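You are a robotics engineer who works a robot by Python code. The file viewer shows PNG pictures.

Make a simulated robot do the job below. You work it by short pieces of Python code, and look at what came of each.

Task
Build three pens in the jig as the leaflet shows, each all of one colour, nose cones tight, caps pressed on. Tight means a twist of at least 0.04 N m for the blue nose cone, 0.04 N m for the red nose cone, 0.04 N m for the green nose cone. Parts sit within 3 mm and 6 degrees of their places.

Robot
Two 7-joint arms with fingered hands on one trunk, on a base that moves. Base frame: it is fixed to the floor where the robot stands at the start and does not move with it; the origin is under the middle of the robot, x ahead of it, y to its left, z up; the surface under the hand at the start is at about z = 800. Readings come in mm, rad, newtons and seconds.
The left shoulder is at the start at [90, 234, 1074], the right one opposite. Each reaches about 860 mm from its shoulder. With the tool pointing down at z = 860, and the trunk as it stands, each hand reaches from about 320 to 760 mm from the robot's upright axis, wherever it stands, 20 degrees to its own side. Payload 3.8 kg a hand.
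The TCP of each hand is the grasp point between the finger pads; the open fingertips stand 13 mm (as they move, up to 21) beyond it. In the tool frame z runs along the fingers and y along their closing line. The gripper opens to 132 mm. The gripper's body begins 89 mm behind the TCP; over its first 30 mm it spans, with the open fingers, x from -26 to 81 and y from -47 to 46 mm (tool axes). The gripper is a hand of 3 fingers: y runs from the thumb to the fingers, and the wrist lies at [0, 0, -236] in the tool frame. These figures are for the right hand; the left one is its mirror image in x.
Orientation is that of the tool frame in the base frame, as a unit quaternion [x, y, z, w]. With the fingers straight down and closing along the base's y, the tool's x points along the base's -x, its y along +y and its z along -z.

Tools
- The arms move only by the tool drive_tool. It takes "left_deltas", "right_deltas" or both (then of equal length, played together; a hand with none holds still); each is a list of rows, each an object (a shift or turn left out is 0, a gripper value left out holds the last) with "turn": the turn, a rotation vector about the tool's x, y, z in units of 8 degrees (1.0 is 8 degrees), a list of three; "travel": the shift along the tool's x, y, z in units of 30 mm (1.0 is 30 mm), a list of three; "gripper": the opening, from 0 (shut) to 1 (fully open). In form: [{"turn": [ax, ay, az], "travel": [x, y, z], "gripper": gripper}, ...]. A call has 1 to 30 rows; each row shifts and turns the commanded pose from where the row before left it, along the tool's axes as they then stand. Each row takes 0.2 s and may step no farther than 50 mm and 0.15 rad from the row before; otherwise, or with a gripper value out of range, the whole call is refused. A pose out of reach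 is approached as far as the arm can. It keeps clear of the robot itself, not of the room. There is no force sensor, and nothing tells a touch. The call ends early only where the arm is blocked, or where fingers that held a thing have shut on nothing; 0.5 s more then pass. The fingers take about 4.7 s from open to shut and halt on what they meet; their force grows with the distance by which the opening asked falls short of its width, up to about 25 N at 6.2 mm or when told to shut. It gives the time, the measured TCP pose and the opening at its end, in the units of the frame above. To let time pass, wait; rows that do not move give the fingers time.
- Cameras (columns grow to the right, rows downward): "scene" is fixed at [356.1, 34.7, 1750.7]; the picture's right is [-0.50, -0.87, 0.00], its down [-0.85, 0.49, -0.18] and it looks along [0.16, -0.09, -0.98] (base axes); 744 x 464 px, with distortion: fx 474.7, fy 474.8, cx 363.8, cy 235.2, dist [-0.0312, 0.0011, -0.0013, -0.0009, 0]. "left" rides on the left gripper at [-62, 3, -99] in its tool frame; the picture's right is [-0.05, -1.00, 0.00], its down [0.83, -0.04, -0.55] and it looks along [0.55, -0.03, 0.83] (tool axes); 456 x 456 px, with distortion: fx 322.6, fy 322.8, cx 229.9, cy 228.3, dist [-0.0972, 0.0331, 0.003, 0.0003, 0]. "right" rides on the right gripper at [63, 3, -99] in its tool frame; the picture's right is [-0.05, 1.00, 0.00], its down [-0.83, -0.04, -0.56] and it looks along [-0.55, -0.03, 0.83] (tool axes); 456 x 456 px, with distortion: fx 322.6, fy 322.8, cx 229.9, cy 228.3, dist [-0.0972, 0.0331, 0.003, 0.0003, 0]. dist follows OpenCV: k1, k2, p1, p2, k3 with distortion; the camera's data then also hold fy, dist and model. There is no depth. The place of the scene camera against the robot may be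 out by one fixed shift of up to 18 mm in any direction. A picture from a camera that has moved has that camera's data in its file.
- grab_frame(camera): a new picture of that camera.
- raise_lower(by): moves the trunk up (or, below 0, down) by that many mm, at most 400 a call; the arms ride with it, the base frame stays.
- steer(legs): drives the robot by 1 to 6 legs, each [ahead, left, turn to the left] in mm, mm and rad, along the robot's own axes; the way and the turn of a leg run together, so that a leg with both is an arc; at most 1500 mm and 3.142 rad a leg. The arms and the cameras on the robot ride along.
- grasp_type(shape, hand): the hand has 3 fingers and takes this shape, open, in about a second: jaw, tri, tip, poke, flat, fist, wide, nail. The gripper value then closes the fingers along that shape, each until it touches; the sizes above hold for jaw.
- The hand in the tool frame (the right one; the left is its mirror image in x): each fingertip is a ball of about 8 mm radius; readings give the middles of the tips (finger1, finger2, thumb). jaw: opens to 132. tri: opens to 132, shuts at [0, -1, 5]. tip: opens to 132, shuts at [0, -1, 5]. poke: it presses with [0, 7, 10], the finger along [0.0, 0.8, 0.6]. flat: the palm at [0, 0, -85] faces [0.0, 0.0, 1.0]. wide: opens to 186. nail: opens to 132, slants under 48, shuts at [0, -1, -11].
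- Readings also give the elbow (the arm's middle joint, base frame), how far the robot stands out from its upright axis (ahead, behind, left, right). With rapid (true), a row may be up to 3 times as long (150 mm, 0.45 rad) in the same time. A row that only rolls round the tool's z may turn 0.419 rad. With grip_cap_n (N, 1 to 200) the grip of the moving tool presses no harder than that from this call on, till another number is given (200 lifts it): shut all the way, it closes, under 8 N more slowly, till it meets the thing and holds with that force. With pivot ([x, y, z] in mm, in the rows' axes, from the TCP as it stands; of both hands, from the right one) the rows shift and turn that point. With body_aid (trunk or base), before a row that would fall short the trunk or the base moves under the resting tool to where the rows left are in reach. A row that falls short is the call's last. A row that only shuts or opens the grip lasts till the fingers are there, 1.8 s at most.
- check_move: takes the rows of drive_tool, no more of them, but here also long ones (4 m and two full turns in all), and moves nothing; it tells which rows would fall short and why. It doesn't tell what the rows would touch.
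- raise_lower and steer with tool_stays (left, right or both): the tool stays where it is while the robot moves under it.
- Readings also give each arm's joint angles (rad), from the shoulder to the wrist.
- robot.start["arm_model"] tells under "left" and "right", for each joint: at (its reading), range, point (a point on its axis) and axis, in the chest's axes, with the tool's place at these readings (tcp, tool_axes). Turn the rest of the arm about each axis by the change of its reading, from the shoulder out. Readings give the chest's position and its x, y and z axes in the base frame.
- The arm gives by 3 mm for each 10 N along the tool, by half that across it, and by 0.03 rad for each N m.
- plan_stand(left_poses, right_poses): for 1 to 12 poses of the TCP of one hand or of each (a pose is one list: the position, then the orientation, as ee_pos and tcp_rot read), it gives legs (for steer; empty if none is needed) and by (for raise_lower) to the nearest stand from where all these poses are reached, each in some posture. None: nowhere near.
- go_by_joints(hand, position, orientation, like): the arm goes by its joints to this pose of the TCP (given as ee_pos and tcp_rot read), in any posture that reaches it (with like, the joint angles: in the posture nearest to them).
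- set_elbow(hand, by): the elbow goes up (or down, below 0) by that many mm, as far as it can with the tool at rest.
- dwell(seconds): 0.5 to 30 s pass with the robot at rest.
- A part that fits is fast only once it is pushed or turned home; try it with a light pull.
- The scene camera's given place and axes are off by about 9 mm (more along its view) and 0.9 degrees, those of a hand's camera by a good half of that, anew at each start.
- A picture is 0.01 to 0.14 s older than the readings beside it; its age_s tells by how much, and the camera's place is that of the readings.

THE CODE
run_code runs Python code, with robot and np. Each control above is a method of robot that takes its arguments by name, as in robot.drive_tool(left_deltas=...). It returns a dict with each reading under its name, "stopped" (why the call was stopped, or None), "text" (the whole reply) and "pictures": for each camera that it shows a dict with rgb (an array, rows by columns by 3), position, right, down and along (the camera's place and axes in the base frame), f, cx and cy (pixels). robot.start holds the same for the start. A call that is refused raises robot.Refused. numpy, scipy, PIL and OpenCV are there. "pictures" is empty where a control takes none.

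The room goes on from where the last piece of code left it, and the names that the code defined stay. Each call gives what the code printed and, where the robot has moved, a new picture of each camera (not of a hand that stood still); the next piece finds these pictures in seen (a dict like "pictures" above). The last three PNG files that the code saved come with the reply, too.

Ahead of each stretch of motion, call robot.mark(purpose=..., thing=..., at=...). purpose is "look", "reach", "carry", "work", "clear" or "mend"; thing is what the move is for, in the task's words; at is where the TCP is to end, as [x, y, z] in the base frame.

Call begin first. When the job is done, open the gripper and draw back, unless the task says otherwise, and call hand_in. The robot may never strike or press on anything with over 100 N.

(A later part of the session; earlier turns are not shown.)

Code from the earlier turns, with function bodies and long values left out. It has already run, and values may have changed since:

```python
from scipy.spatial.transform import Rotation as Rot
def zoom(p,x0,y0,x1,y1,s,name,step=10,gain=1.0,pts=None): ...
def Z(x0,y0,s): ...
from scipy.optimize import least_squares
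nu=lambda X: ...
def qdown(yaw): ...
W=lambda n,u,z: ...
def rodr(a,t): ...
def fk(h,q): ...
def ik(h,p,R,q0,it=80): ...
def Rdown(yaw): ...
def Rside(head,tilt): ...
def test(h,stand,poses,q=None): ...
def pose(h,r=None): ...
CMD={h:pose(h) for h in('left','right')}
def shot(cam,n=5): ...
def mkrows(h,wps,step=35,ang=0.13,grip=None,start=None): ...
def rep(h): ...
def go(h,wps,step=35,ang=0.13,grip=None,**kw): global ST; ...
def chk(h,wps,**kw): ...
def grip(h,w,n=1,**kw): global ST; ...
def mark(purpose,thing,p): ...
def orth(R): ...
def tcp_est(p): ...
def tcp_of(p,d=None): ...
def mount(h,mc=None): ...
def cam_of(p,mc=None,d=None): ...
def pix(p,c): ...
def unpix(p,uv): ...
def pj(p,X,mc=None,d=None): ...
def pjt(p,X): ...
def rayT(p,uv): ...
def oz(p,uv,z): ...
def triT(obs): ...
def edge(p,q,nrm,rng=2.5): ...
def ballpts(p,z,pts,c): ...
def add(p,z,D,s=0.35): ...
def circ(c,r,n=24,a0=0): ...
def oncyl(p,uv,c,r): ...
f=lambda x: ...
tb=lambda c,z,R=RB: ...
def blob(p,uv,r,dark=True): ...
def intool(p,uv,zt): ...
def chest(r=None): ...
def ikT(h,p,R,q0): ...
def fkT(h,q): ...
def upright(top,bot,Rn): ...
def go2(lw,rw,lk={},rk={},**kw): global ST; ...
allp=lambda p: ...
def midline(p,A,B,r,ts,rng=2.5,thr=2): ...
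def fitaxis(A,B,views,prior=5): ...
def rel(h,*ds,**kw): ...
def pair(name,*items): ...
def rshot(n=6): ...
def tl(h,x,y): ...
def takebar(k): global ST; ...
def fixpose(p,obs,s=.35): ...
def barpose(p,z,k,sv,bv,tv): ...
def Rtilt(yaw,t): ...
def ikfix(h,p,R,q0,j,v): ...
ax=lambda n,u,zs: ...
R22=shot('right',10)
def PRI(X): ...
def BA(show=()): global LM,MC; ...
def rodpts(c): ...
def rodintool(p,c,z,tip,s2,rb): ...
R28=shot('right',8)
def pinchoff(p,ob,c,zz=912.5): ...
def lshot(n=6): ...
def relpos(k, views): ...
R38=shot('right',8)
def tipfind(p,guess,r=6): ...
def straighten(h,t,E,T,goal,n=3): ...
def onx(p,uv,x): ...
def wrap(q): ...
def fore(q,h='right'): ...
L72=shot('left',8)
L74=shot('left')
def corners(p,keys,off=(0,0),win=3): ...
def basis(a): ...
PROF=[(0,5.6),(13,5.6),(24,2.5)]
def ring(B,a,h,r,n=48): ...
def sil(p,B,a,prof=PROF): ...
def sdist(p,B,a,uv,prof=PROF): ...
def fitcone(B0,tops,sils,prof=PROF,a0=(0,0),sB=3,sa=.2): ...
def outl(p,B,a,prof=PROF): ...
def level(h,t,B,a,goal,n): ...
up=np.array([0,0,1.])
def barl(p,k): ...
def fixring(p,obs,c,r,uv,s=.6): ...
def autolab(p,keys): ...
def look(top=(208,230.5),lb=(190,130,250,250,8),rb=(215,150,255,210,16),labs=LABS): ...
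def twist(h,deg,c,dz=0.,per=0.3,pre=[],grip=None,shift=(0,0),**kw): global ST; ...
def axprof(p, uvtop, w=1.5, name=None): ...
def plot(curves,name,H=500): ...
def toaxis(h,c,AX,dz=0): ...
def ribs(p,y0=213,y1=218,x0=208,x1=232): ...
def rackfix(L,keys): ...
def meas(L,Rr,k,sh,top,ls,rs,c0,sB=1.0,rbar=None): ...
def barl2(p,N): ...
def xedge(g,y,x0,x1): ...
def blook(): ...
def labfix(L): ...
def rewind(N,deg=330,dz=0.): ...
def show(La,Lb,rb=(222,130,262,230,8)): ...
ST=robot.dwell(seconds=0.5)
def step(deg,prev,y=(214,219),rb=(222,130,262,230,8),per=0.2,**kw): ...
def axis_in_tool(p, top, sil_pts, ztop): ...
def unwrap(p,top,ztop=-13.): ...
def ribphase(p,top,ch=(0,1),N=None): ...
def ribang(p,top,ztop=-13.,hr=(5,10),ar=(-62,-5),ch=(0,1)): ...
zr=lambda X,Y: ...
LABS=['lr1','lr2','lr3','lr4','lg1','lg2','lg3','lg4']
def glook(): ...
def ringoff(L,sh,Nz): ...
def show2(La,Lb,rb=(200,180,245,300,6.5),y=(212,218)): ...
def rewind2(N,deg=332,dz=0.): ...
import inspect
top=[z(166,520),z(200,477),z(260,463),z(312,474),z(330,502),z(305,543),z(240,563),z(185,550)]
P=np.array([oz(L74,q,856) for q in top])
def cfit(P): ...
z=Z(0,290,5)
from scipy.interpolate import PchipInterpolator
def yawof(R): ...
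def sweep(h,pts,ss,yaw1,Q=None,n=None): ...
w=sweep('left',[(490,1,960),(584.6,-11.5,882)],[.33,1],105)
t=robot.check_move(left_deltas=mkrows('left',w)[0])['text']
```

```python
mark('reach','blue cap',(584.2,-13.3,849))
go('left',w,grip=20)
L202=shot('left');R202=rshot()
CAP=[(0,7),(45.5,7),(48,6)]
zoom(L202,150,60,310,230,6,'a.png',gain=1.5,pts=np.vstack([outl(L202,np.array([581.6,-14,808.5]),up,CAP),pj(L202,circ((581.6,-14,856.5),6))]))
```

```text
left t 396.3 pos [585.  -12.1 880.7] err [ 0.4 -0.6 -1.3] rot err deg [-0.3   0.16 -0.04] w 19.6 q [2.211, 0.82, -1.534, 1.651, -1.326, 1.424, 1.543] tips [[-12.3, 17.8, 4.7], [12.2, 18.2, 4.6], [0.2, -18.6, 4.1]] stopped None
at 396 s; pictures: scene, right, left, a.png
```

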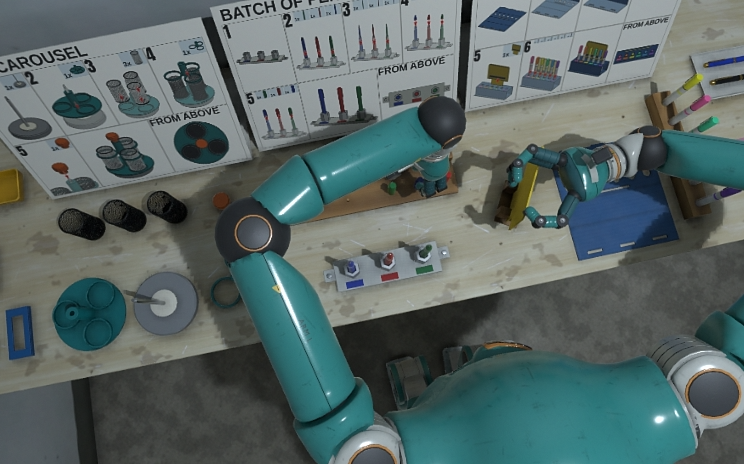

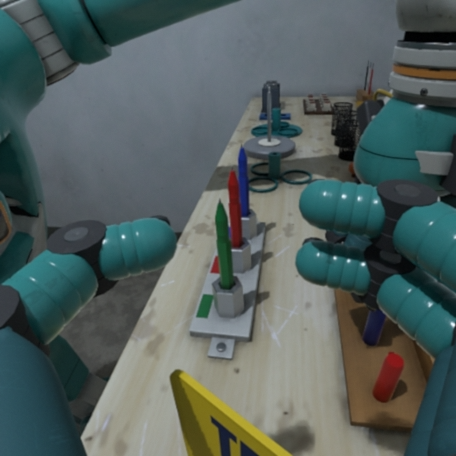

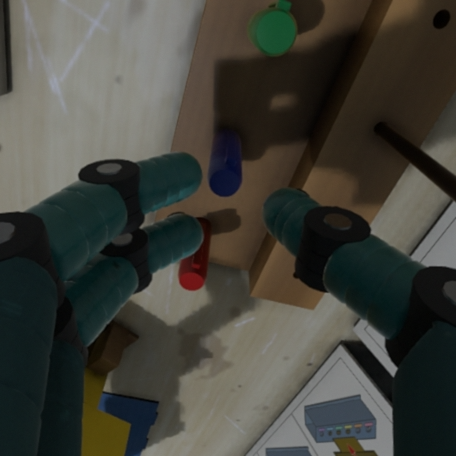

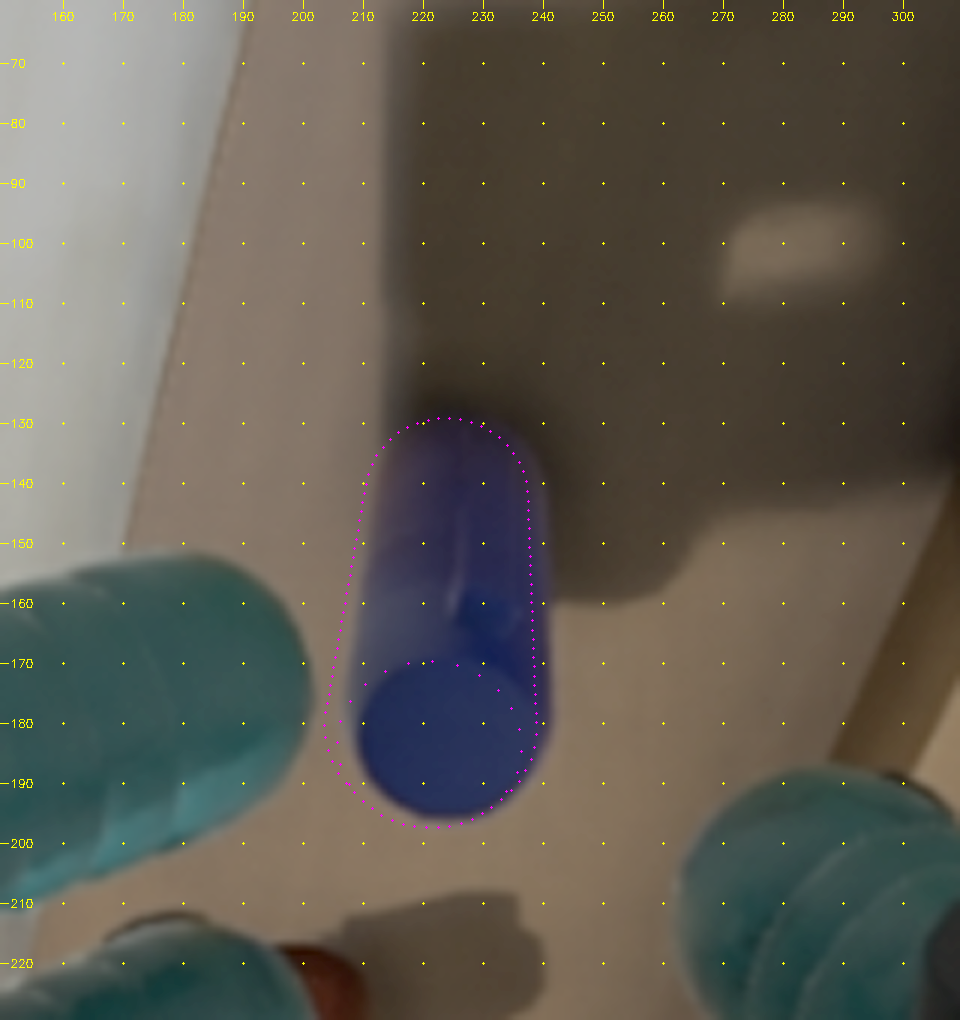

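```python
def captop(p,X,r=5.9,rng=3.5,it=3,a=up):
    X=np.array(X,float);sh=np.zeros(2)
    for k in range(it):
        Q=pj(p,ring(X,a,0,r,32))+sh;c=Q.mean(0);T=np.roll(Q,-1,0)-np.roll(Q,1,0);N=np.c_[T[:,1],-T[:,0]];N/=np.linalg.norm(N,axis=1)[:,None];N*=np.sign(((Q-c)*N).sum(1))[:,None]
        E=[edge(p,q,n_,rng if k==0 else 1.5) for q,n_ in zip(Q,N)];d=np.array([(e[0]-q)@n_ for e,q,n_ in zip(E,Q,N)])
        s=least_squares(lambda x:N@x[:2]+x[2]-d,np.zeros(3),loss='cauchy',f_scale=.3).x;sh+=s[:2]
    return pj(p,X)[0]+sh,s[2]
L202.pop('d',None)
z=Z(150,60,6)
ob=[((581.6,-14,856.5),z(447,738)),('rbR',blob(L202,(441,18),13))]
fixpose(L202,ob,.6)
CP={'G':np.array([581.8,41.0,856.5]),'B':np.array([581.6,-14,856.5]),'R':np.array([581.5,-69,856.5])}
tt={k:captop(L202,X,rng=2) for k,X in CP.items()};print(tt)
fixpose(L202,[(CP[k],tt[k][0]) for k in CP]+ob[1:],.5)
t,R=tcp_of(L202);print(t.round(2),(R.T@(oz(L202,tt['B'][0],856.5)-t)).round(2))
for k in CP: print(k,oz(L202,tt[k][0],856.5).round(2))
pts=np.vstack([np.vstack([outl(L202,X-[0,0,48],up,CAP),pj(L202,circ(X,5.9))]) for X in CP.values()])
pair('a.png',(L202,235,0,315,70,6,{'gain':1.7,'pts':pts}),(L202,165,110,265,300,5,{'gain':1.7,'pts':pts}))
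print('refill in tool',(R.T@(np.array([642.7,20.9,890])-t)).round(1))
```

```text
pose fix [-0.74 -0.71  0.47] res px 0.63
{'G': (array([275.59714802,  32.41182144]), np.float64(0.27620077673431986)), 'B': (array([223.99191862, 182.97687439]), np.float64(0.12032644469895606)), 'R': (array([190.94946872, 281.28447712]), np.float64(0.050535951088122234))}
pose fix [-0.9  -0.48  0.5 ] res px 0.71
[584.44 -13.27 881.85] [-0.08  2.71 25.36]
G [581.69  40.88 856.5 ]
B [581.76 -13.99 856.5 ]
R [581.85 -68.99 856.5 ]
refill in tool [-18.1 -65.   -8.4]
at 396 s; pictures: a.png
```

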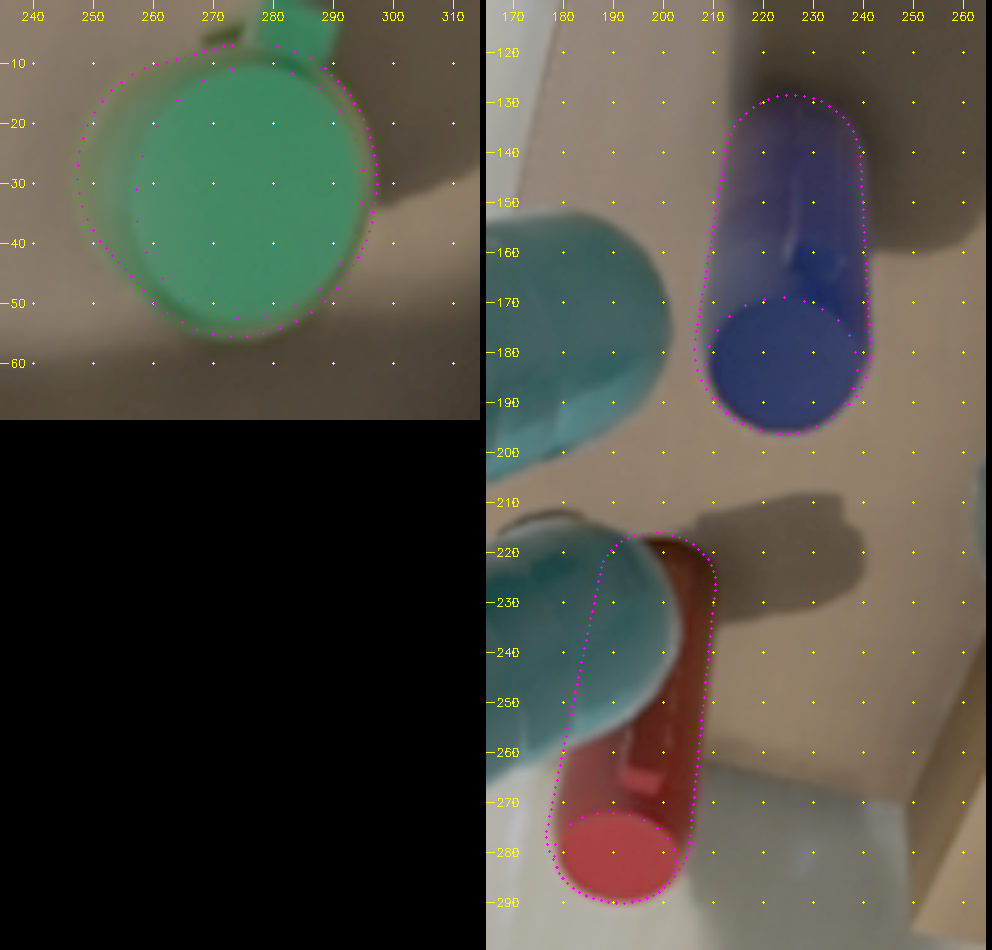

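```python
CP={'G':np.array([581.75,41.0,856.5]),'B':np.array([581.75,-14,856.5]),'R':np.array([581.75,-69,856.5])}
rel('left',(0,0,-26,2),(0,0,-6.5,1))
L203=shot('left');L203['d']=L202['d']
uv,_=captop(L203,CP['B']);t,R=tcp_of(L203);print(t.round(2),(R.T@(oz(L203,uv,856.5)-t)).round(2))
pts=np.vstack([np.vstack([outl(L203,X-[0,0,48],up,CAP),pj(L203,circ(X,5.9))]) for X in CP.values()])
zoom(L203,150,0,340,290,4,'a.png',gain=1.7,pts=pts)
```

```text
left t 397.3 pos [583.9 -13.4 847.2] err [-0.7 -1.9 -2.3] rot err deg [-0.1   0.05 -0.2 ] w 19.6 q [2.173, 0.799, -1.578, 1.658, -1.368, 1.361, 1.553] tips [[-12.3, 17.8, 4.7], [12.2, 18.2, 4.6], [0.2, -18.6, 4.1]] stopped None
[583.51 -14.31 848.16] [-1.59  2.09 -8.34]
at 397 s; pictures: scene, left, a.png
```

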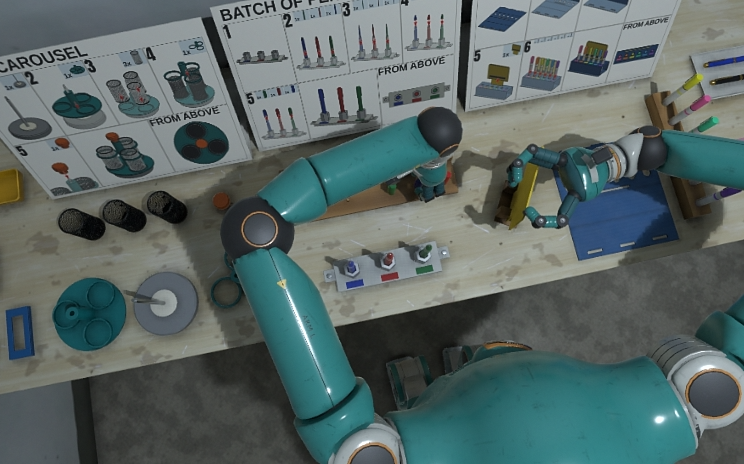

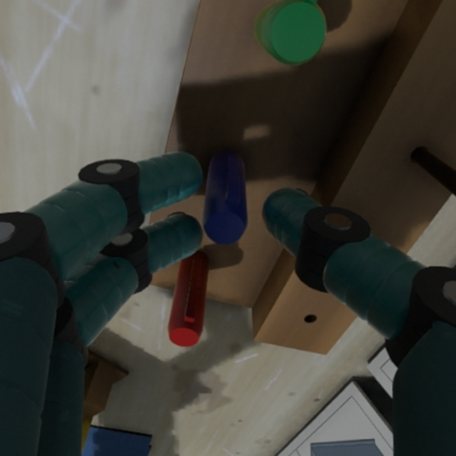

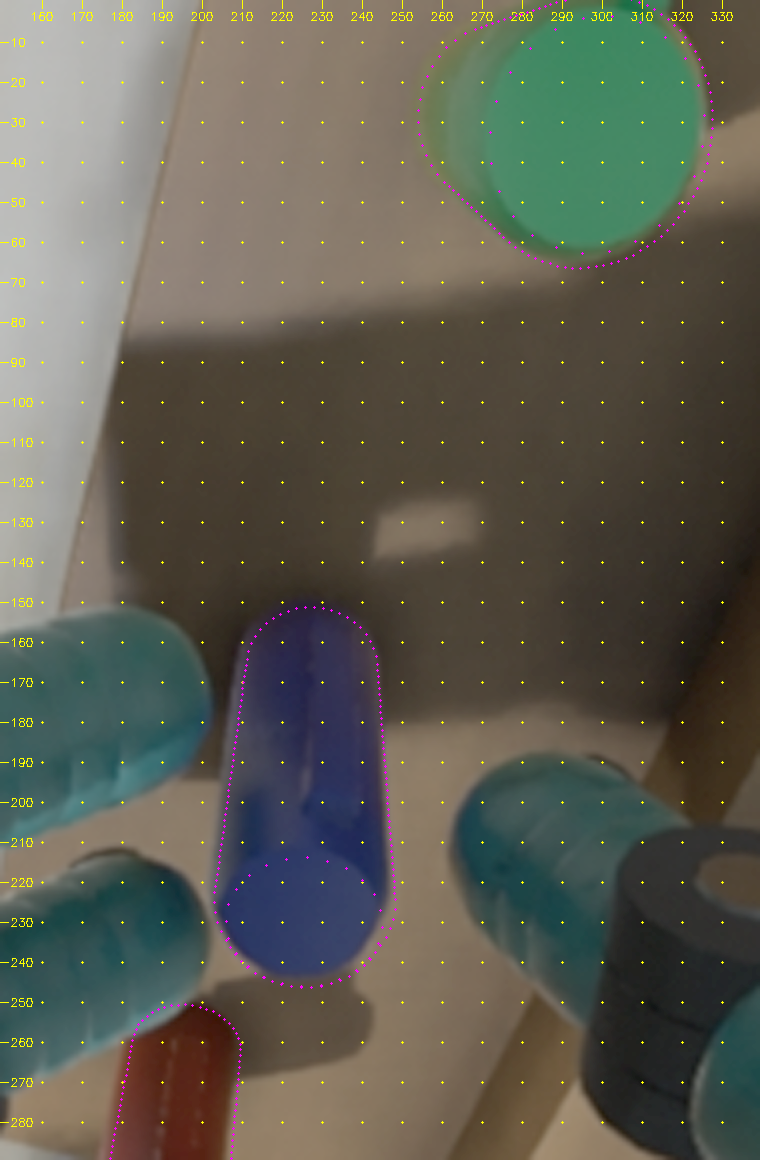

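```python
def capfix(L,keys,holes=()):
    tt={k:captop(L,CP[k]) for k in keys}
    ob=[(CP[k],tt[k][0]) for k in keys]+[(k,blob(L,pj(L,LM[k])[0],11)) for k in holes]
    fixpose(L,ob,.5);t,R=tcp_of(L)
    for k in keys: X=oz(L,tt[k][0],856.5);print(k,tt[k],X.round(2),'tool',(R.T@(X-t)).round(2))
    print('tcp',t.round(2));return t,R
t,R=capfix(L203,'GBR',['rbB'])
```

```text
pose fix [-0.4  -0.75  0.79] res px 1.29
G (array([297.79009588,  32.53002589]), np.float64(0.3399615385242469)) [581.79  40.96 856.5 ] tool [-54.24 -12.1   -8.13]
B (array([224.06029112, 228.04190444]), np.float64(0.20618364128811936)) [581.65 -13.75 856.5 ] tool [-1.4   2.09 -8.04]
R (array([183.48422366, 337.03236765]), np.float64(0.12765797433516773)) [581.56 -68.61 856.5 ] tool [51.6  16.25 -7.96]
tcp [584.01 -14.58 848.45]
at 397 s; pictures: none, as the robot has not moved
```

```python
rel('left',(0.2,1.3,0,1),grip=0,grip_cap_n=8)
if ST['left_gripper_width']>10: grip('left',0,1)
L204=shot('left');L204['d']=L203['d'];R204=rshot()
t,R=capfix(L204,'GR',['rbB'])
pts=np.vstack([np.vstack([outl(L204,X-[0,0,48],up,CAP),pj(L204,circ(X,5.9))]) for X in CP.values()])
pts2=np.vstack([np.vstack([outl(R204,X-[0,0,48],up,CAP)]) for X in CP.values()])
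pair('a.png',(L204,170,130,290,270,6,{'gain':1.7,'pts':pts}),(R204,330,270,430,410,6,{'gain':1.7,'pts':pts2}))
```

```text
left t 398.0 pos [583.9 -12.6 847.1] err [-0.9 -2.4 -2.4] rot err deg [-0.1   0.05 -0.2 ] w 4.6 q [2.173, 0.803, -1.578, 1.662, -1.368, 1.361, 1.552] tips [[-12.2, 10.6, 6.6], [11.4, 10.2, 6.5], [-0.3, -12.6, 5.1]] stopped None
pose fix [ 0.61 -0.8   0.31] res px 1.02
G (array([295.40501917,  37.99429983]), np.float64(0.6889919199873614)) [581.77  41.01 856.5 ] tool [-53.13 -11.66  -8.49]
R (array([182.24686841, 339.49391109]), np.float64(0.10990562755831226)) [581.47 -68.44 856.5 ] tool [52.58 16.73 -8.43]
tcp [584.13 -13.34 848.04]
at 398 s; pictures: scene, right, left, a.png
```

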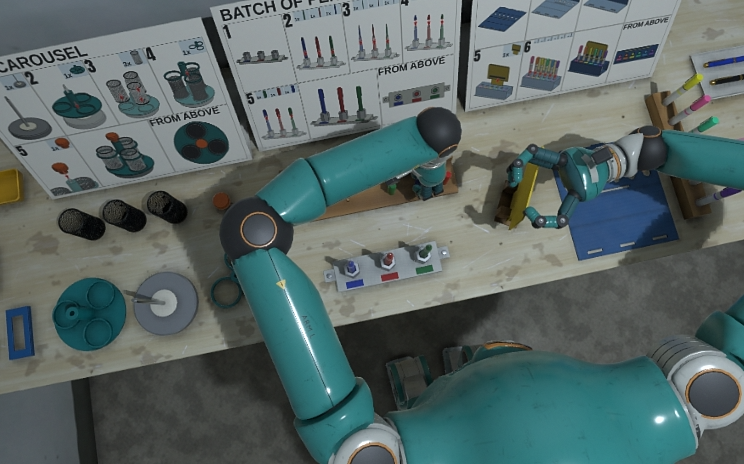

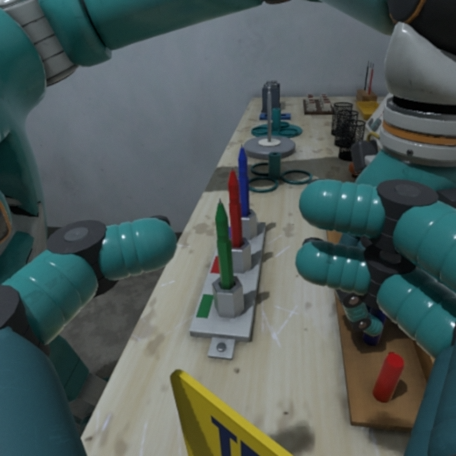

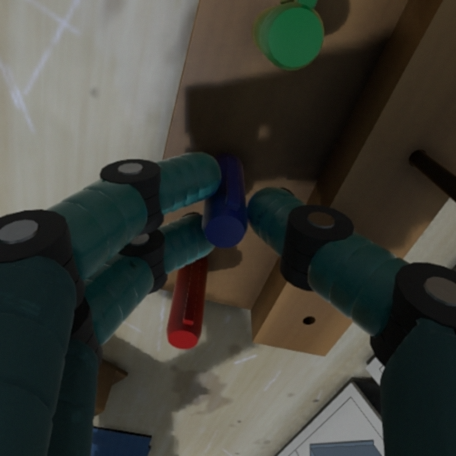

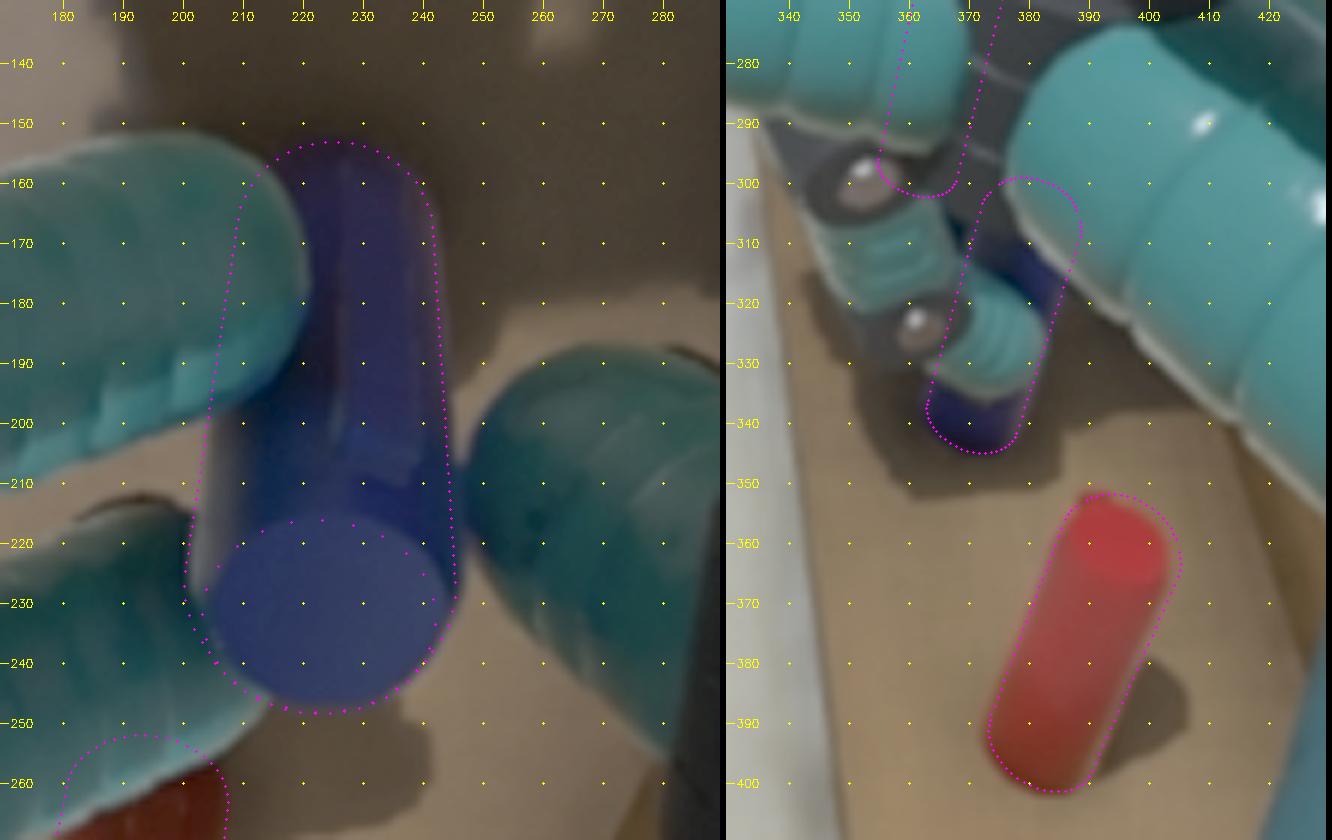

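```python
print(PROF)
PEN=[(-12.7,5.5),(0,5.5),(11.3,5.4),(24.3,1.9)]
AX={'B':np.array([439.5,151.45,914.7]),'R':np.array([439.75,81.0,914.7]),'G':np.array([439.2,11.4,914.7])}
pts=np.vstack([np.vstack([outl(R204,X,up,PEN),pj(R204,X+[0,0,29.3])]) for X in AX.values()])
pair('a.png',(R204,200,135,265,250,8,{'gain':1.4,'pts':pts}),(R204,200,135,265,250,8,{'gain':1.4}))
R1_=Rdown(-75);goal=np.array([439.5,151.4,992.5])-R1_@[-.2,2.2,0]+[0,1.5,1]
p0=CMD['left'][0].copy();sv=CMD['left']
w0=[(p0+[0,0,12],None,{'n':2})];CMD['left']=(w0[0][0],sv[1])
w=w0+sweep('left',[p0+[-8,8,45],(490,90,985),goal],[.15,.7,1],-75);CMD['left']=sv
chk('left',w);print(goal)
```

```text
[(0, 5.4), (11.5, 5.4), (24, 2.35)]
24 every row is in reach
left fingertips at the last pose, as now bent (base frame): [[474.0, -11.0, 986.0], [475.0, 13.0, 986.0], [451.0, 3.0, 988.0]]
[437.32319937 152.52378327 993.5       ]
at 398 s; pictures: scene, a.png
```

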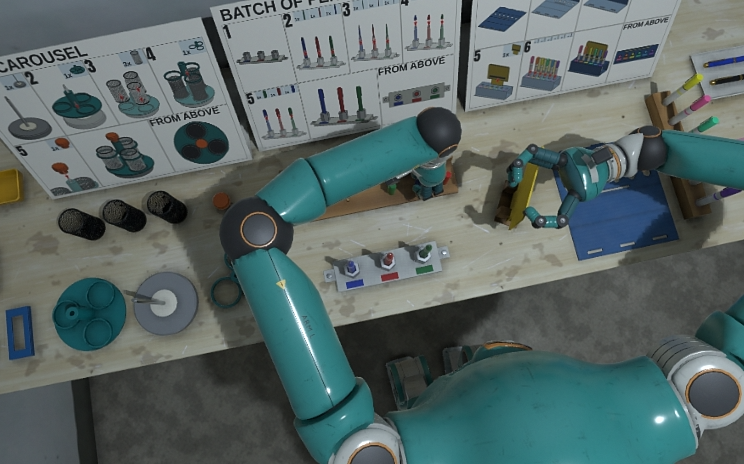

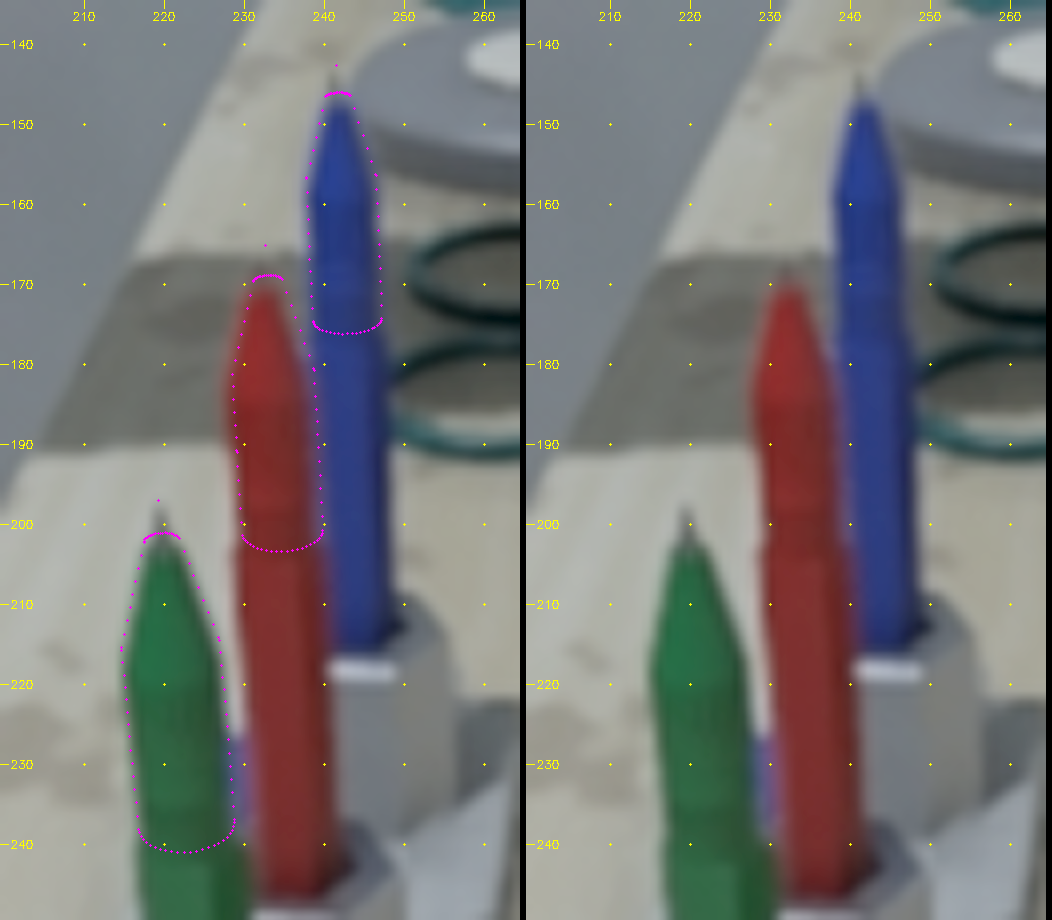

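```python
mark('carry','blue cap',(437.3,151,992))
go('left',w)
L205=shot('left');R205=rshot()
t,R=tcp_of(L205);B=t+R@[-.2,2.2,39.6];print(B)
f=lambda p:np.vstack([outl(p,B,up,CAP),outl(p,AX['B'],up,PEN)])
pair('a.png',(L205,170,70,290,270,5,{'gain':1.6,'pts':f(L205)}),(R205,205,80,275,190,9,{'gain':1.5,'pts':f(R205)}))
```

```text
left t 403.4 pos [439.3 150.3 991.7] err [ 2.  -2.2 -1.8] rot err deg [-0.15  0.21  0.04] w 4.7 q [2.098, 1.459, -1.044, 2.281, -1.08, 1.721, -1.504] tips [[-12.1, 9.0, 5.6], [11.3, 10.0, 5.0], [-0.1, -9.7, 3.5]] stopped None
[440.77503617 151.41242839 952.68311853]
at 403 s; pictures: scene, left, a.png
```

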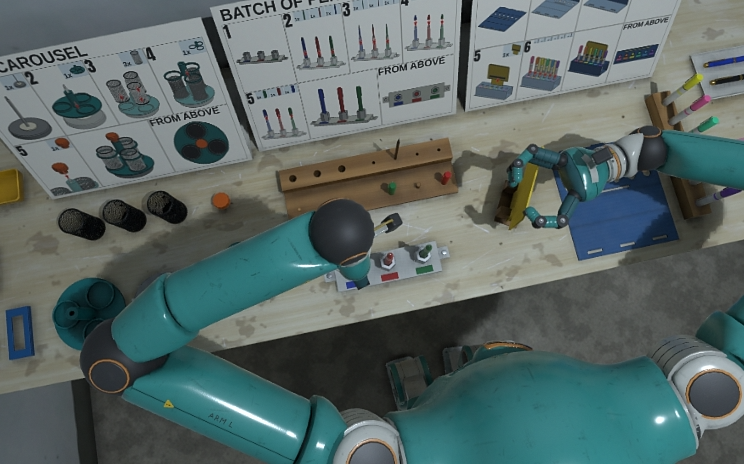

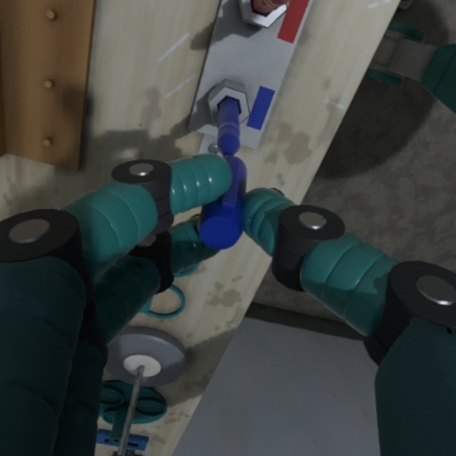

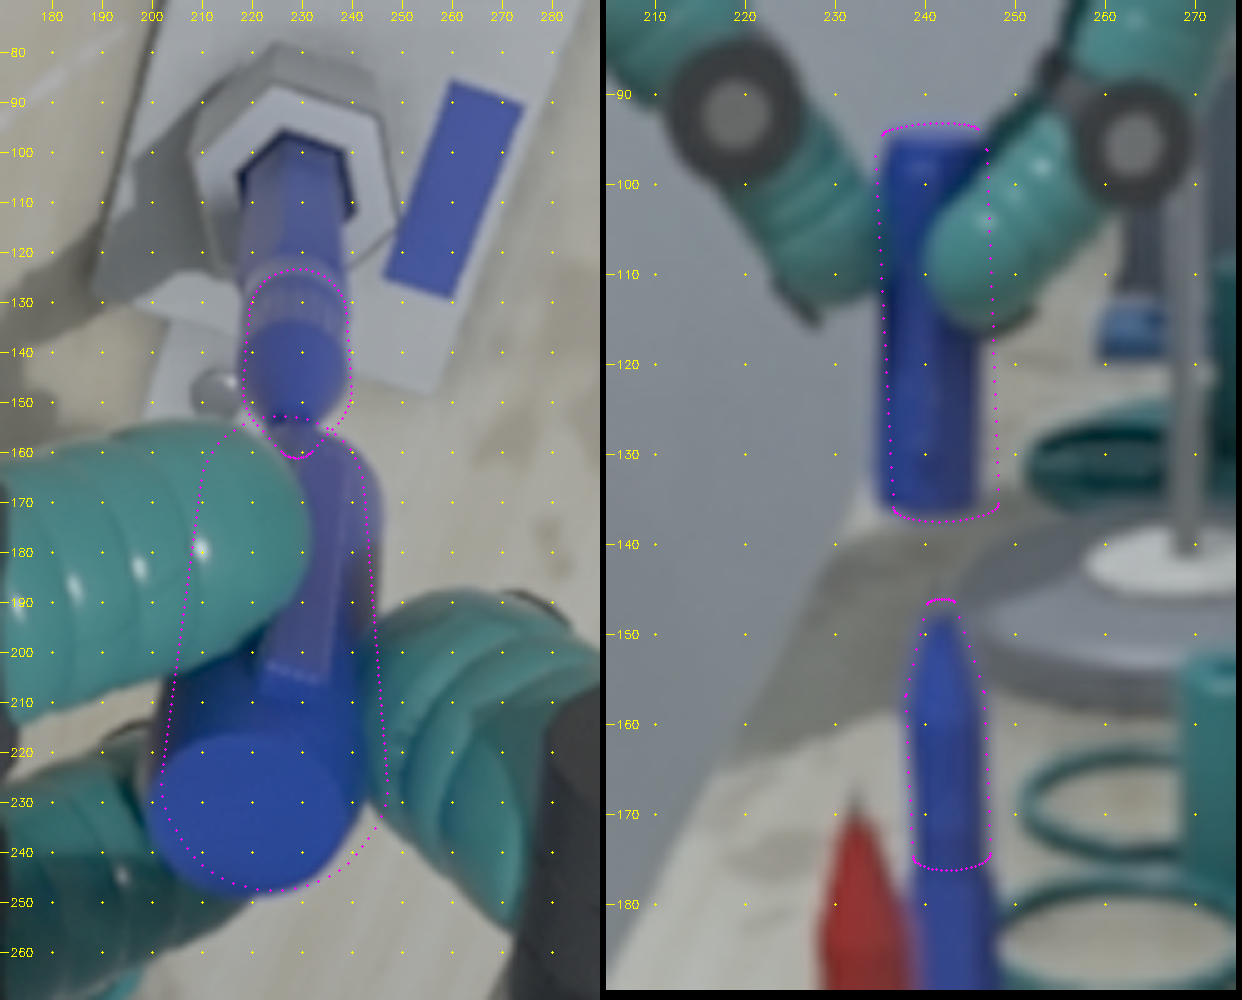

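```python
print(LABS)
LABS=sorted(set(LABS)|{'lb1','lb2','lb3'})
t,R=labfix(L205);print(t)
pair('a.png',(L205,190,115,260,260,8,{'gain':1.6}),(R205,222,85,262,180,12,{'gain':1.5}))
```

```text
['lr1', 'lr2', 'lr3', 'lr4', 'lg1', 'lg2', 'lg3', 'lg4']
pose fix [ 0.11  0.08 -0.27] res px 0.42
[438.84553305 151.23783461 992.02184229]
at 403 s; pictures: a.png
```

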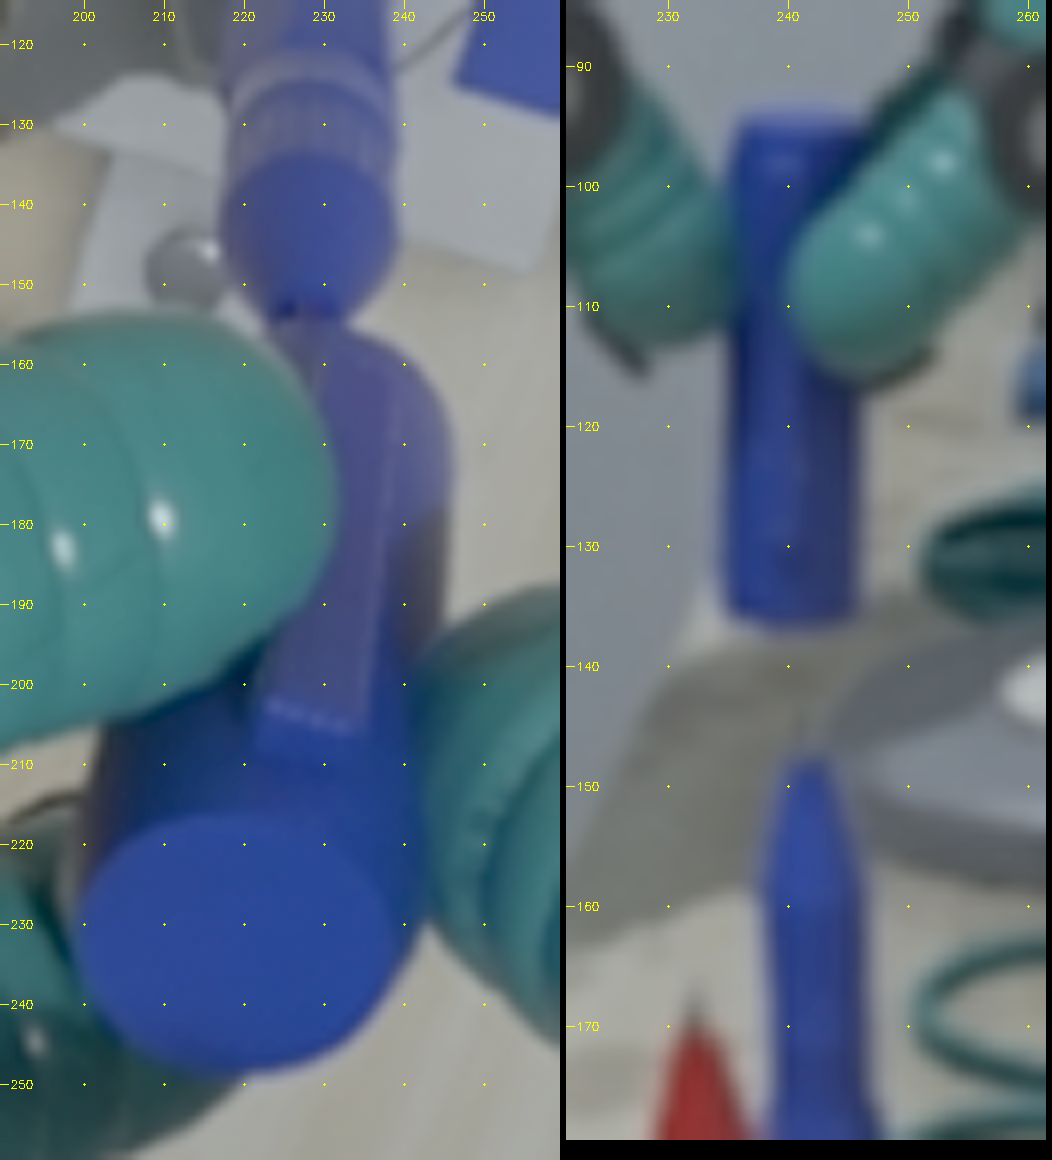

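```python
CAP=[(0,6.8),(45.,6.8),(48,5.95)]
zl=Z(190,115,8);zr0=Z(222,85,12);zr=lambda X,Y:zr0(X-566,Y)
sl=np.array([zl(350,328),zl(400,346),zl(437,388),zl(453,445),zl(450,520),zl(445,600),zl(104,730),zl(90,790),zl(78,870),zl(420,940),zl(392,1000)])
sr=np.array([zr(729,370),zr(724,470),zr(720,580),zr(865,420),zr(862,520),zr(858,590),zr(790,631),zr(750,624),zr(835,625)])
B,a=fitcone(np.array([439,151,953.]),[(L205,zl(235,943)),(R205,zr(803,120))],[(L205,sl),(R205,sr)],CAP)
print('in tool',(R.T@(B-t)).round(2),(R.T@(B+48*a-t)).round(2),(R.T@(B+35*a-t)).round(2))
PEN=[(0,5.4),(11.5,5.4),(24,2.35)]
pl=np.array([zl(221,225),zl(398,225),zl(225,130),zl(396,130),zl(243,285),zl(372,290)]);pr=np.array([zr(759,880),zr(866,880),zr(768,1000),zr(870,1000),zr(780,790),zr(838,790)])
P,pa=fitcone(AX['B'],[],[(L205,pl),(R205,pr)],PEN,sB=np.array([2,2,.3]),sa=.012)
print(oz(L205,zl(310,152),926.2),oz(L205,zl(310,78),914.7))
f=lambda p:np.vstack([outl(p,B,a,CAP),outl(p,P,pa,PEN),pj(p,ring(P,pa,11.5,5.4))])
pair('a.png',(L205,190,115,260,260,8,{'gain':1.6,'pts':f(L205)}),(R205,222,85,262,180,12,{'gain':1.5,'pts':f(R205)}))
def clipdir(p,B,a,uvs,r=9.3):
    # intersect rays with cylinder radius r about the axis
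    out=[]
    for uv in uvs:
        o,d=rayT(p,uv);M=np.eye(3)-np.outer(a,a);e=M@(o-B);g=M@d;s=min(np.roots([g@g,2*e@g,e@e-r*r]).real);X=o+s*d-B;v=M@X;out.append((round(np.degrees(np.arctan2(v[1],v[0])),1),round(X@a,1)))
    return out
print(clipdir(L205,B,a,[zl(268,706),zl(358,727)],9.45))
```

```text
B [438.69 151.69 952.81] lean deg [4.3 0.4] sd [0.14 0.18 0.27] [0.2 0.3] res 2.15
in tool [ 0.56  0.12 39.21] [-0.13  3.47 -8.67] [0.06 2.57 4.3 ]
B [440.72 148.84 914.37] lean deg [-0.5  0.6] sd [0.16 0.28 0.27] [0.6 0.7] res 2.64
[442.12608875 144.62942102 926.2       ] [442.56478798 143.42636038 914.7       ]
[(np.float64(-78.9), np.float64(46.4)), (np.float64(-99.6), np.float64(45.9))]
at 403 s; pictures: a.png
```

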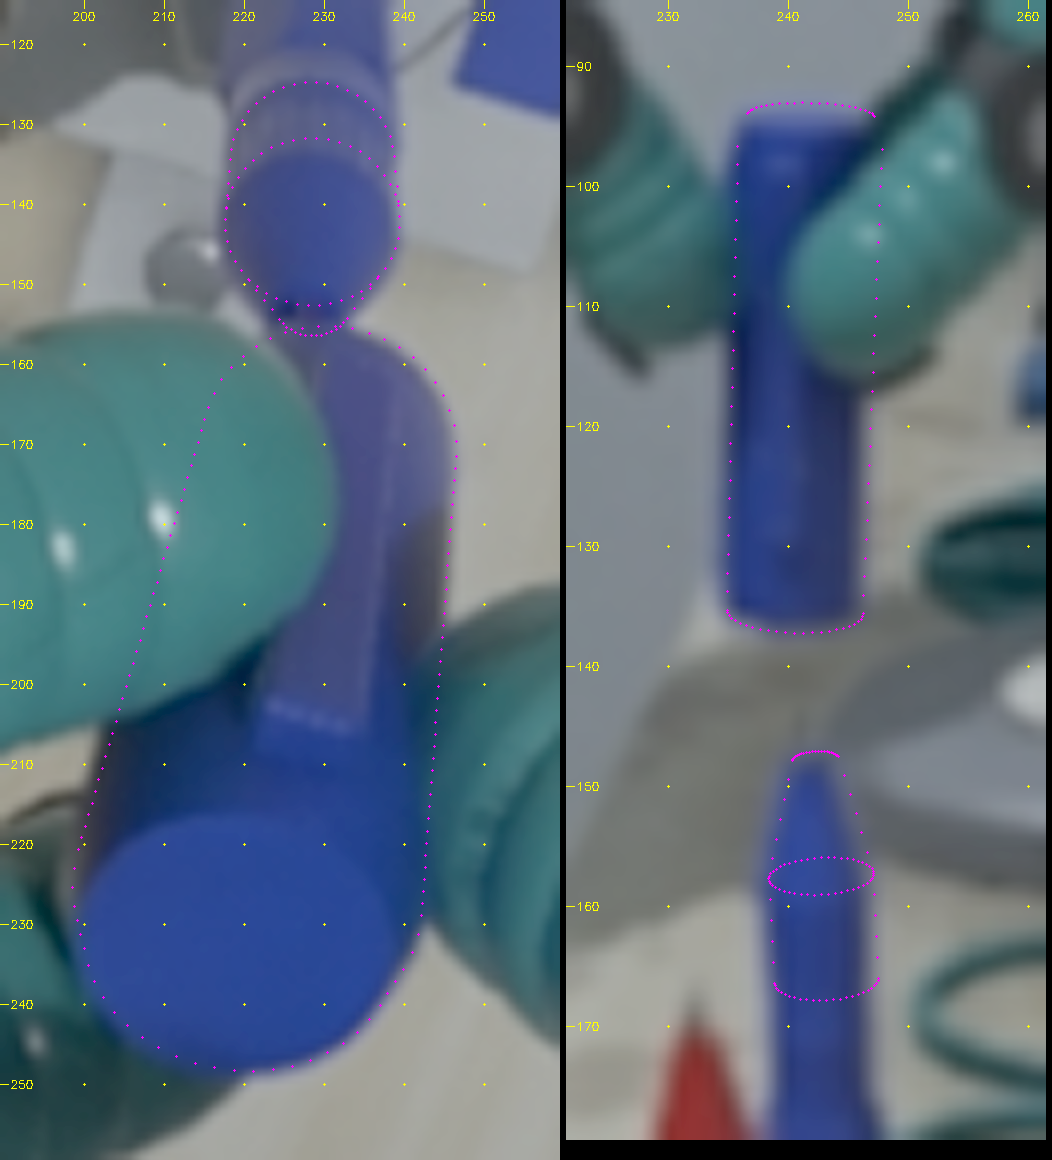

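```python
w1=level('left',t,B,a,np.array([441.0,150.0,945.]),2)
go('left',[w1,(w1[0]+[0,0,-16],None,{'n':2})])
HB,Ha=R.T@(B-t),R.T@a
def look2(key,HB,Ha,P,box=(222,100,262,195)):
    L=shot('left');Rr=rshot();t,R=labfix(L);B=t+R@HB;a=R@Ha;print('tcp',t.round(2),'mouth',B.round(2),'lean',np.degrees(a[:2]).round(1))
    f=lambda p:np.vstack([outl(p,B,a,CAP),outl(p,P,up,[(-12.7,5.5),(11.5,5.4)])])
    pair('a.png',(L,190,115,260,260,7,{'gain':1.6,'pts':f(L)}),(Rr,*box,10,{'gain':1.5,'pts':f(Rr)}),(Rr,*box,10,{'gain':1.5}))
    return L,Rr,t,R
L206,R206,t,R=look2('B',HB,Ha,np.array([440.6,149.4,914.7]))
```

```text
left t 404.5 pos [436.5 149.  967.1] err [-0.2 -1.6 -2.5] rot err deg [-0.02 -0.1  -0.13] w 4.7 q [2.056, 1.47, -1.049, 2.384, -1.187, 1.656, -1.445] tips [[-12.1, 9.0, 5.6], [11.3, 10.0, 5.0], [-0.1, -9.7, 3.5]] stopped None
pose fix [-0.    0.25  0.1 ] res px 0.27
tcp [436.67 149.14 967.09] mouth [439.57 149.95 927.99] lean [-0.2 -0.1]
at 404 s; pictures: scene, right, left, a.png
```

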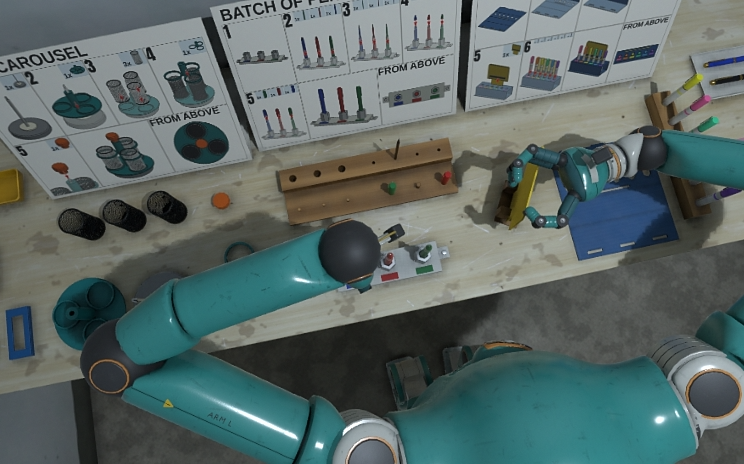

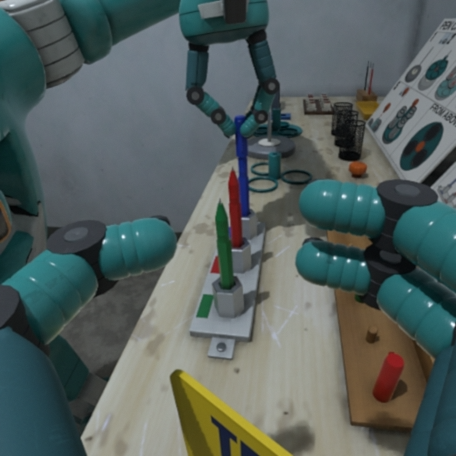

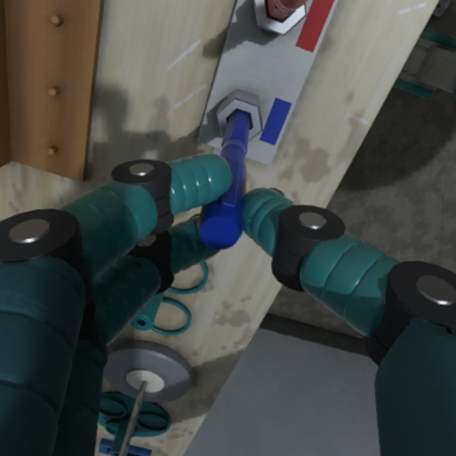

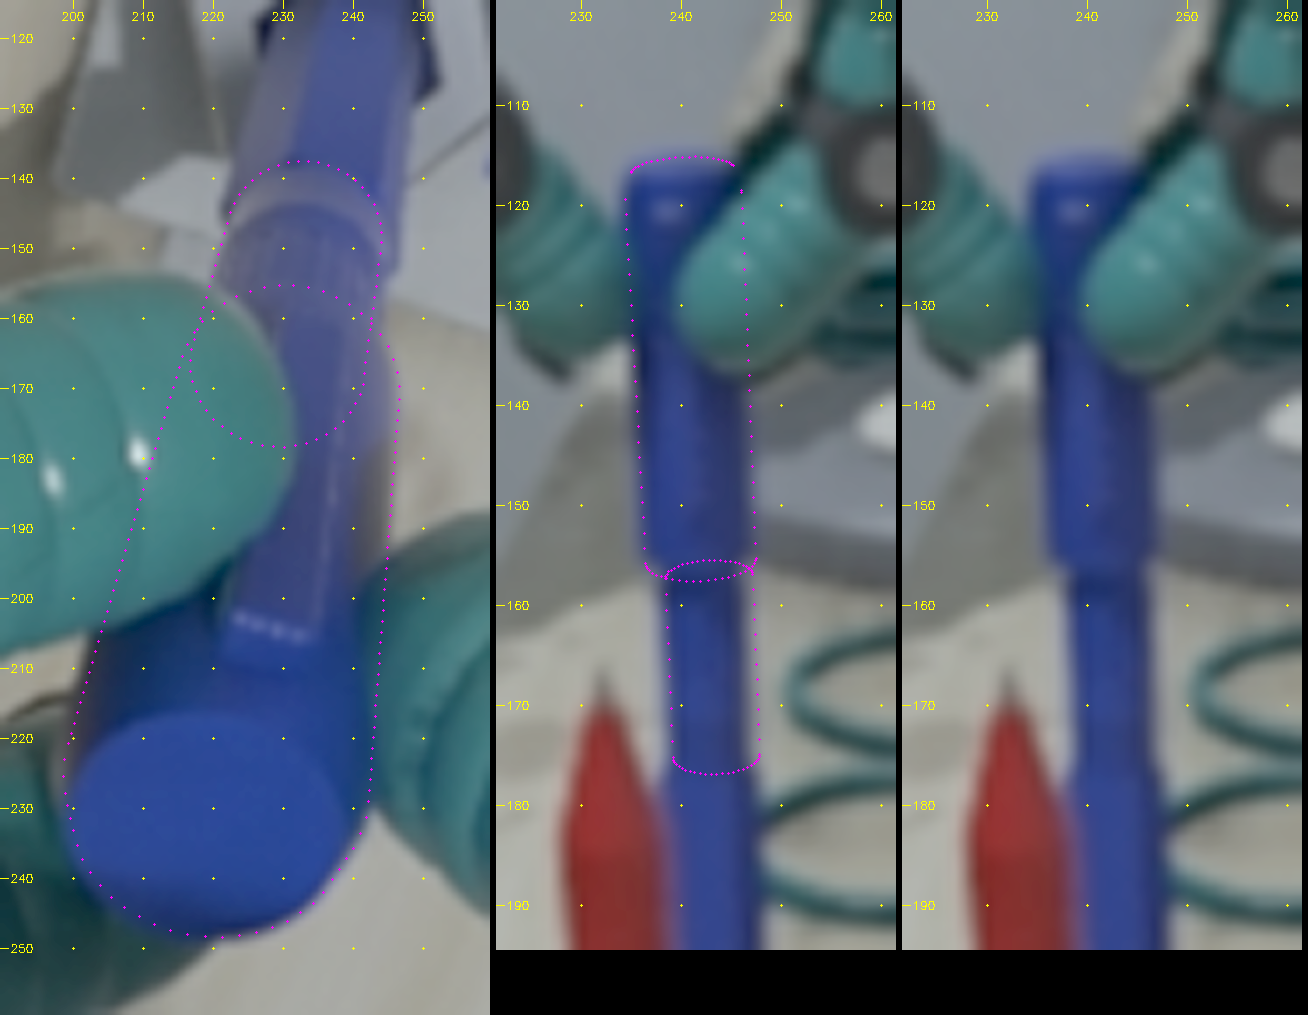

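```python
mark('work','blue cap',(437,150,940))
rel('left',(0.5,0.6,-12,2),(0,0.4,-10,2))
L207,R207,t,R=look2('B',HB,Ha,np.array([440.1,151,914.7]),(222,115,262,210))
```

```text
left t 405.5 pos [439.6 149.9 945.7] err [ 2.4 -1.6 -1.9] rot err deg [-0.11  0.21 -0.21] w 4.7 q [2.004, 1.47, -1.066, 2.412, -1.246, 1.621, -1.442] tips [[-12.1, 9.0, 5.6], [11.3, 10.0, 5.0], [-0.1, -9.7, 3.5]] stopped None
pose fix [-0.04  0.73  0.18] res px 0.38
tcp [438.41 150.34 945.98] mouth [441.18 151.09 906.87] lean [-0. -0.]
at 406 s; pictures: scene, left, a.png
```

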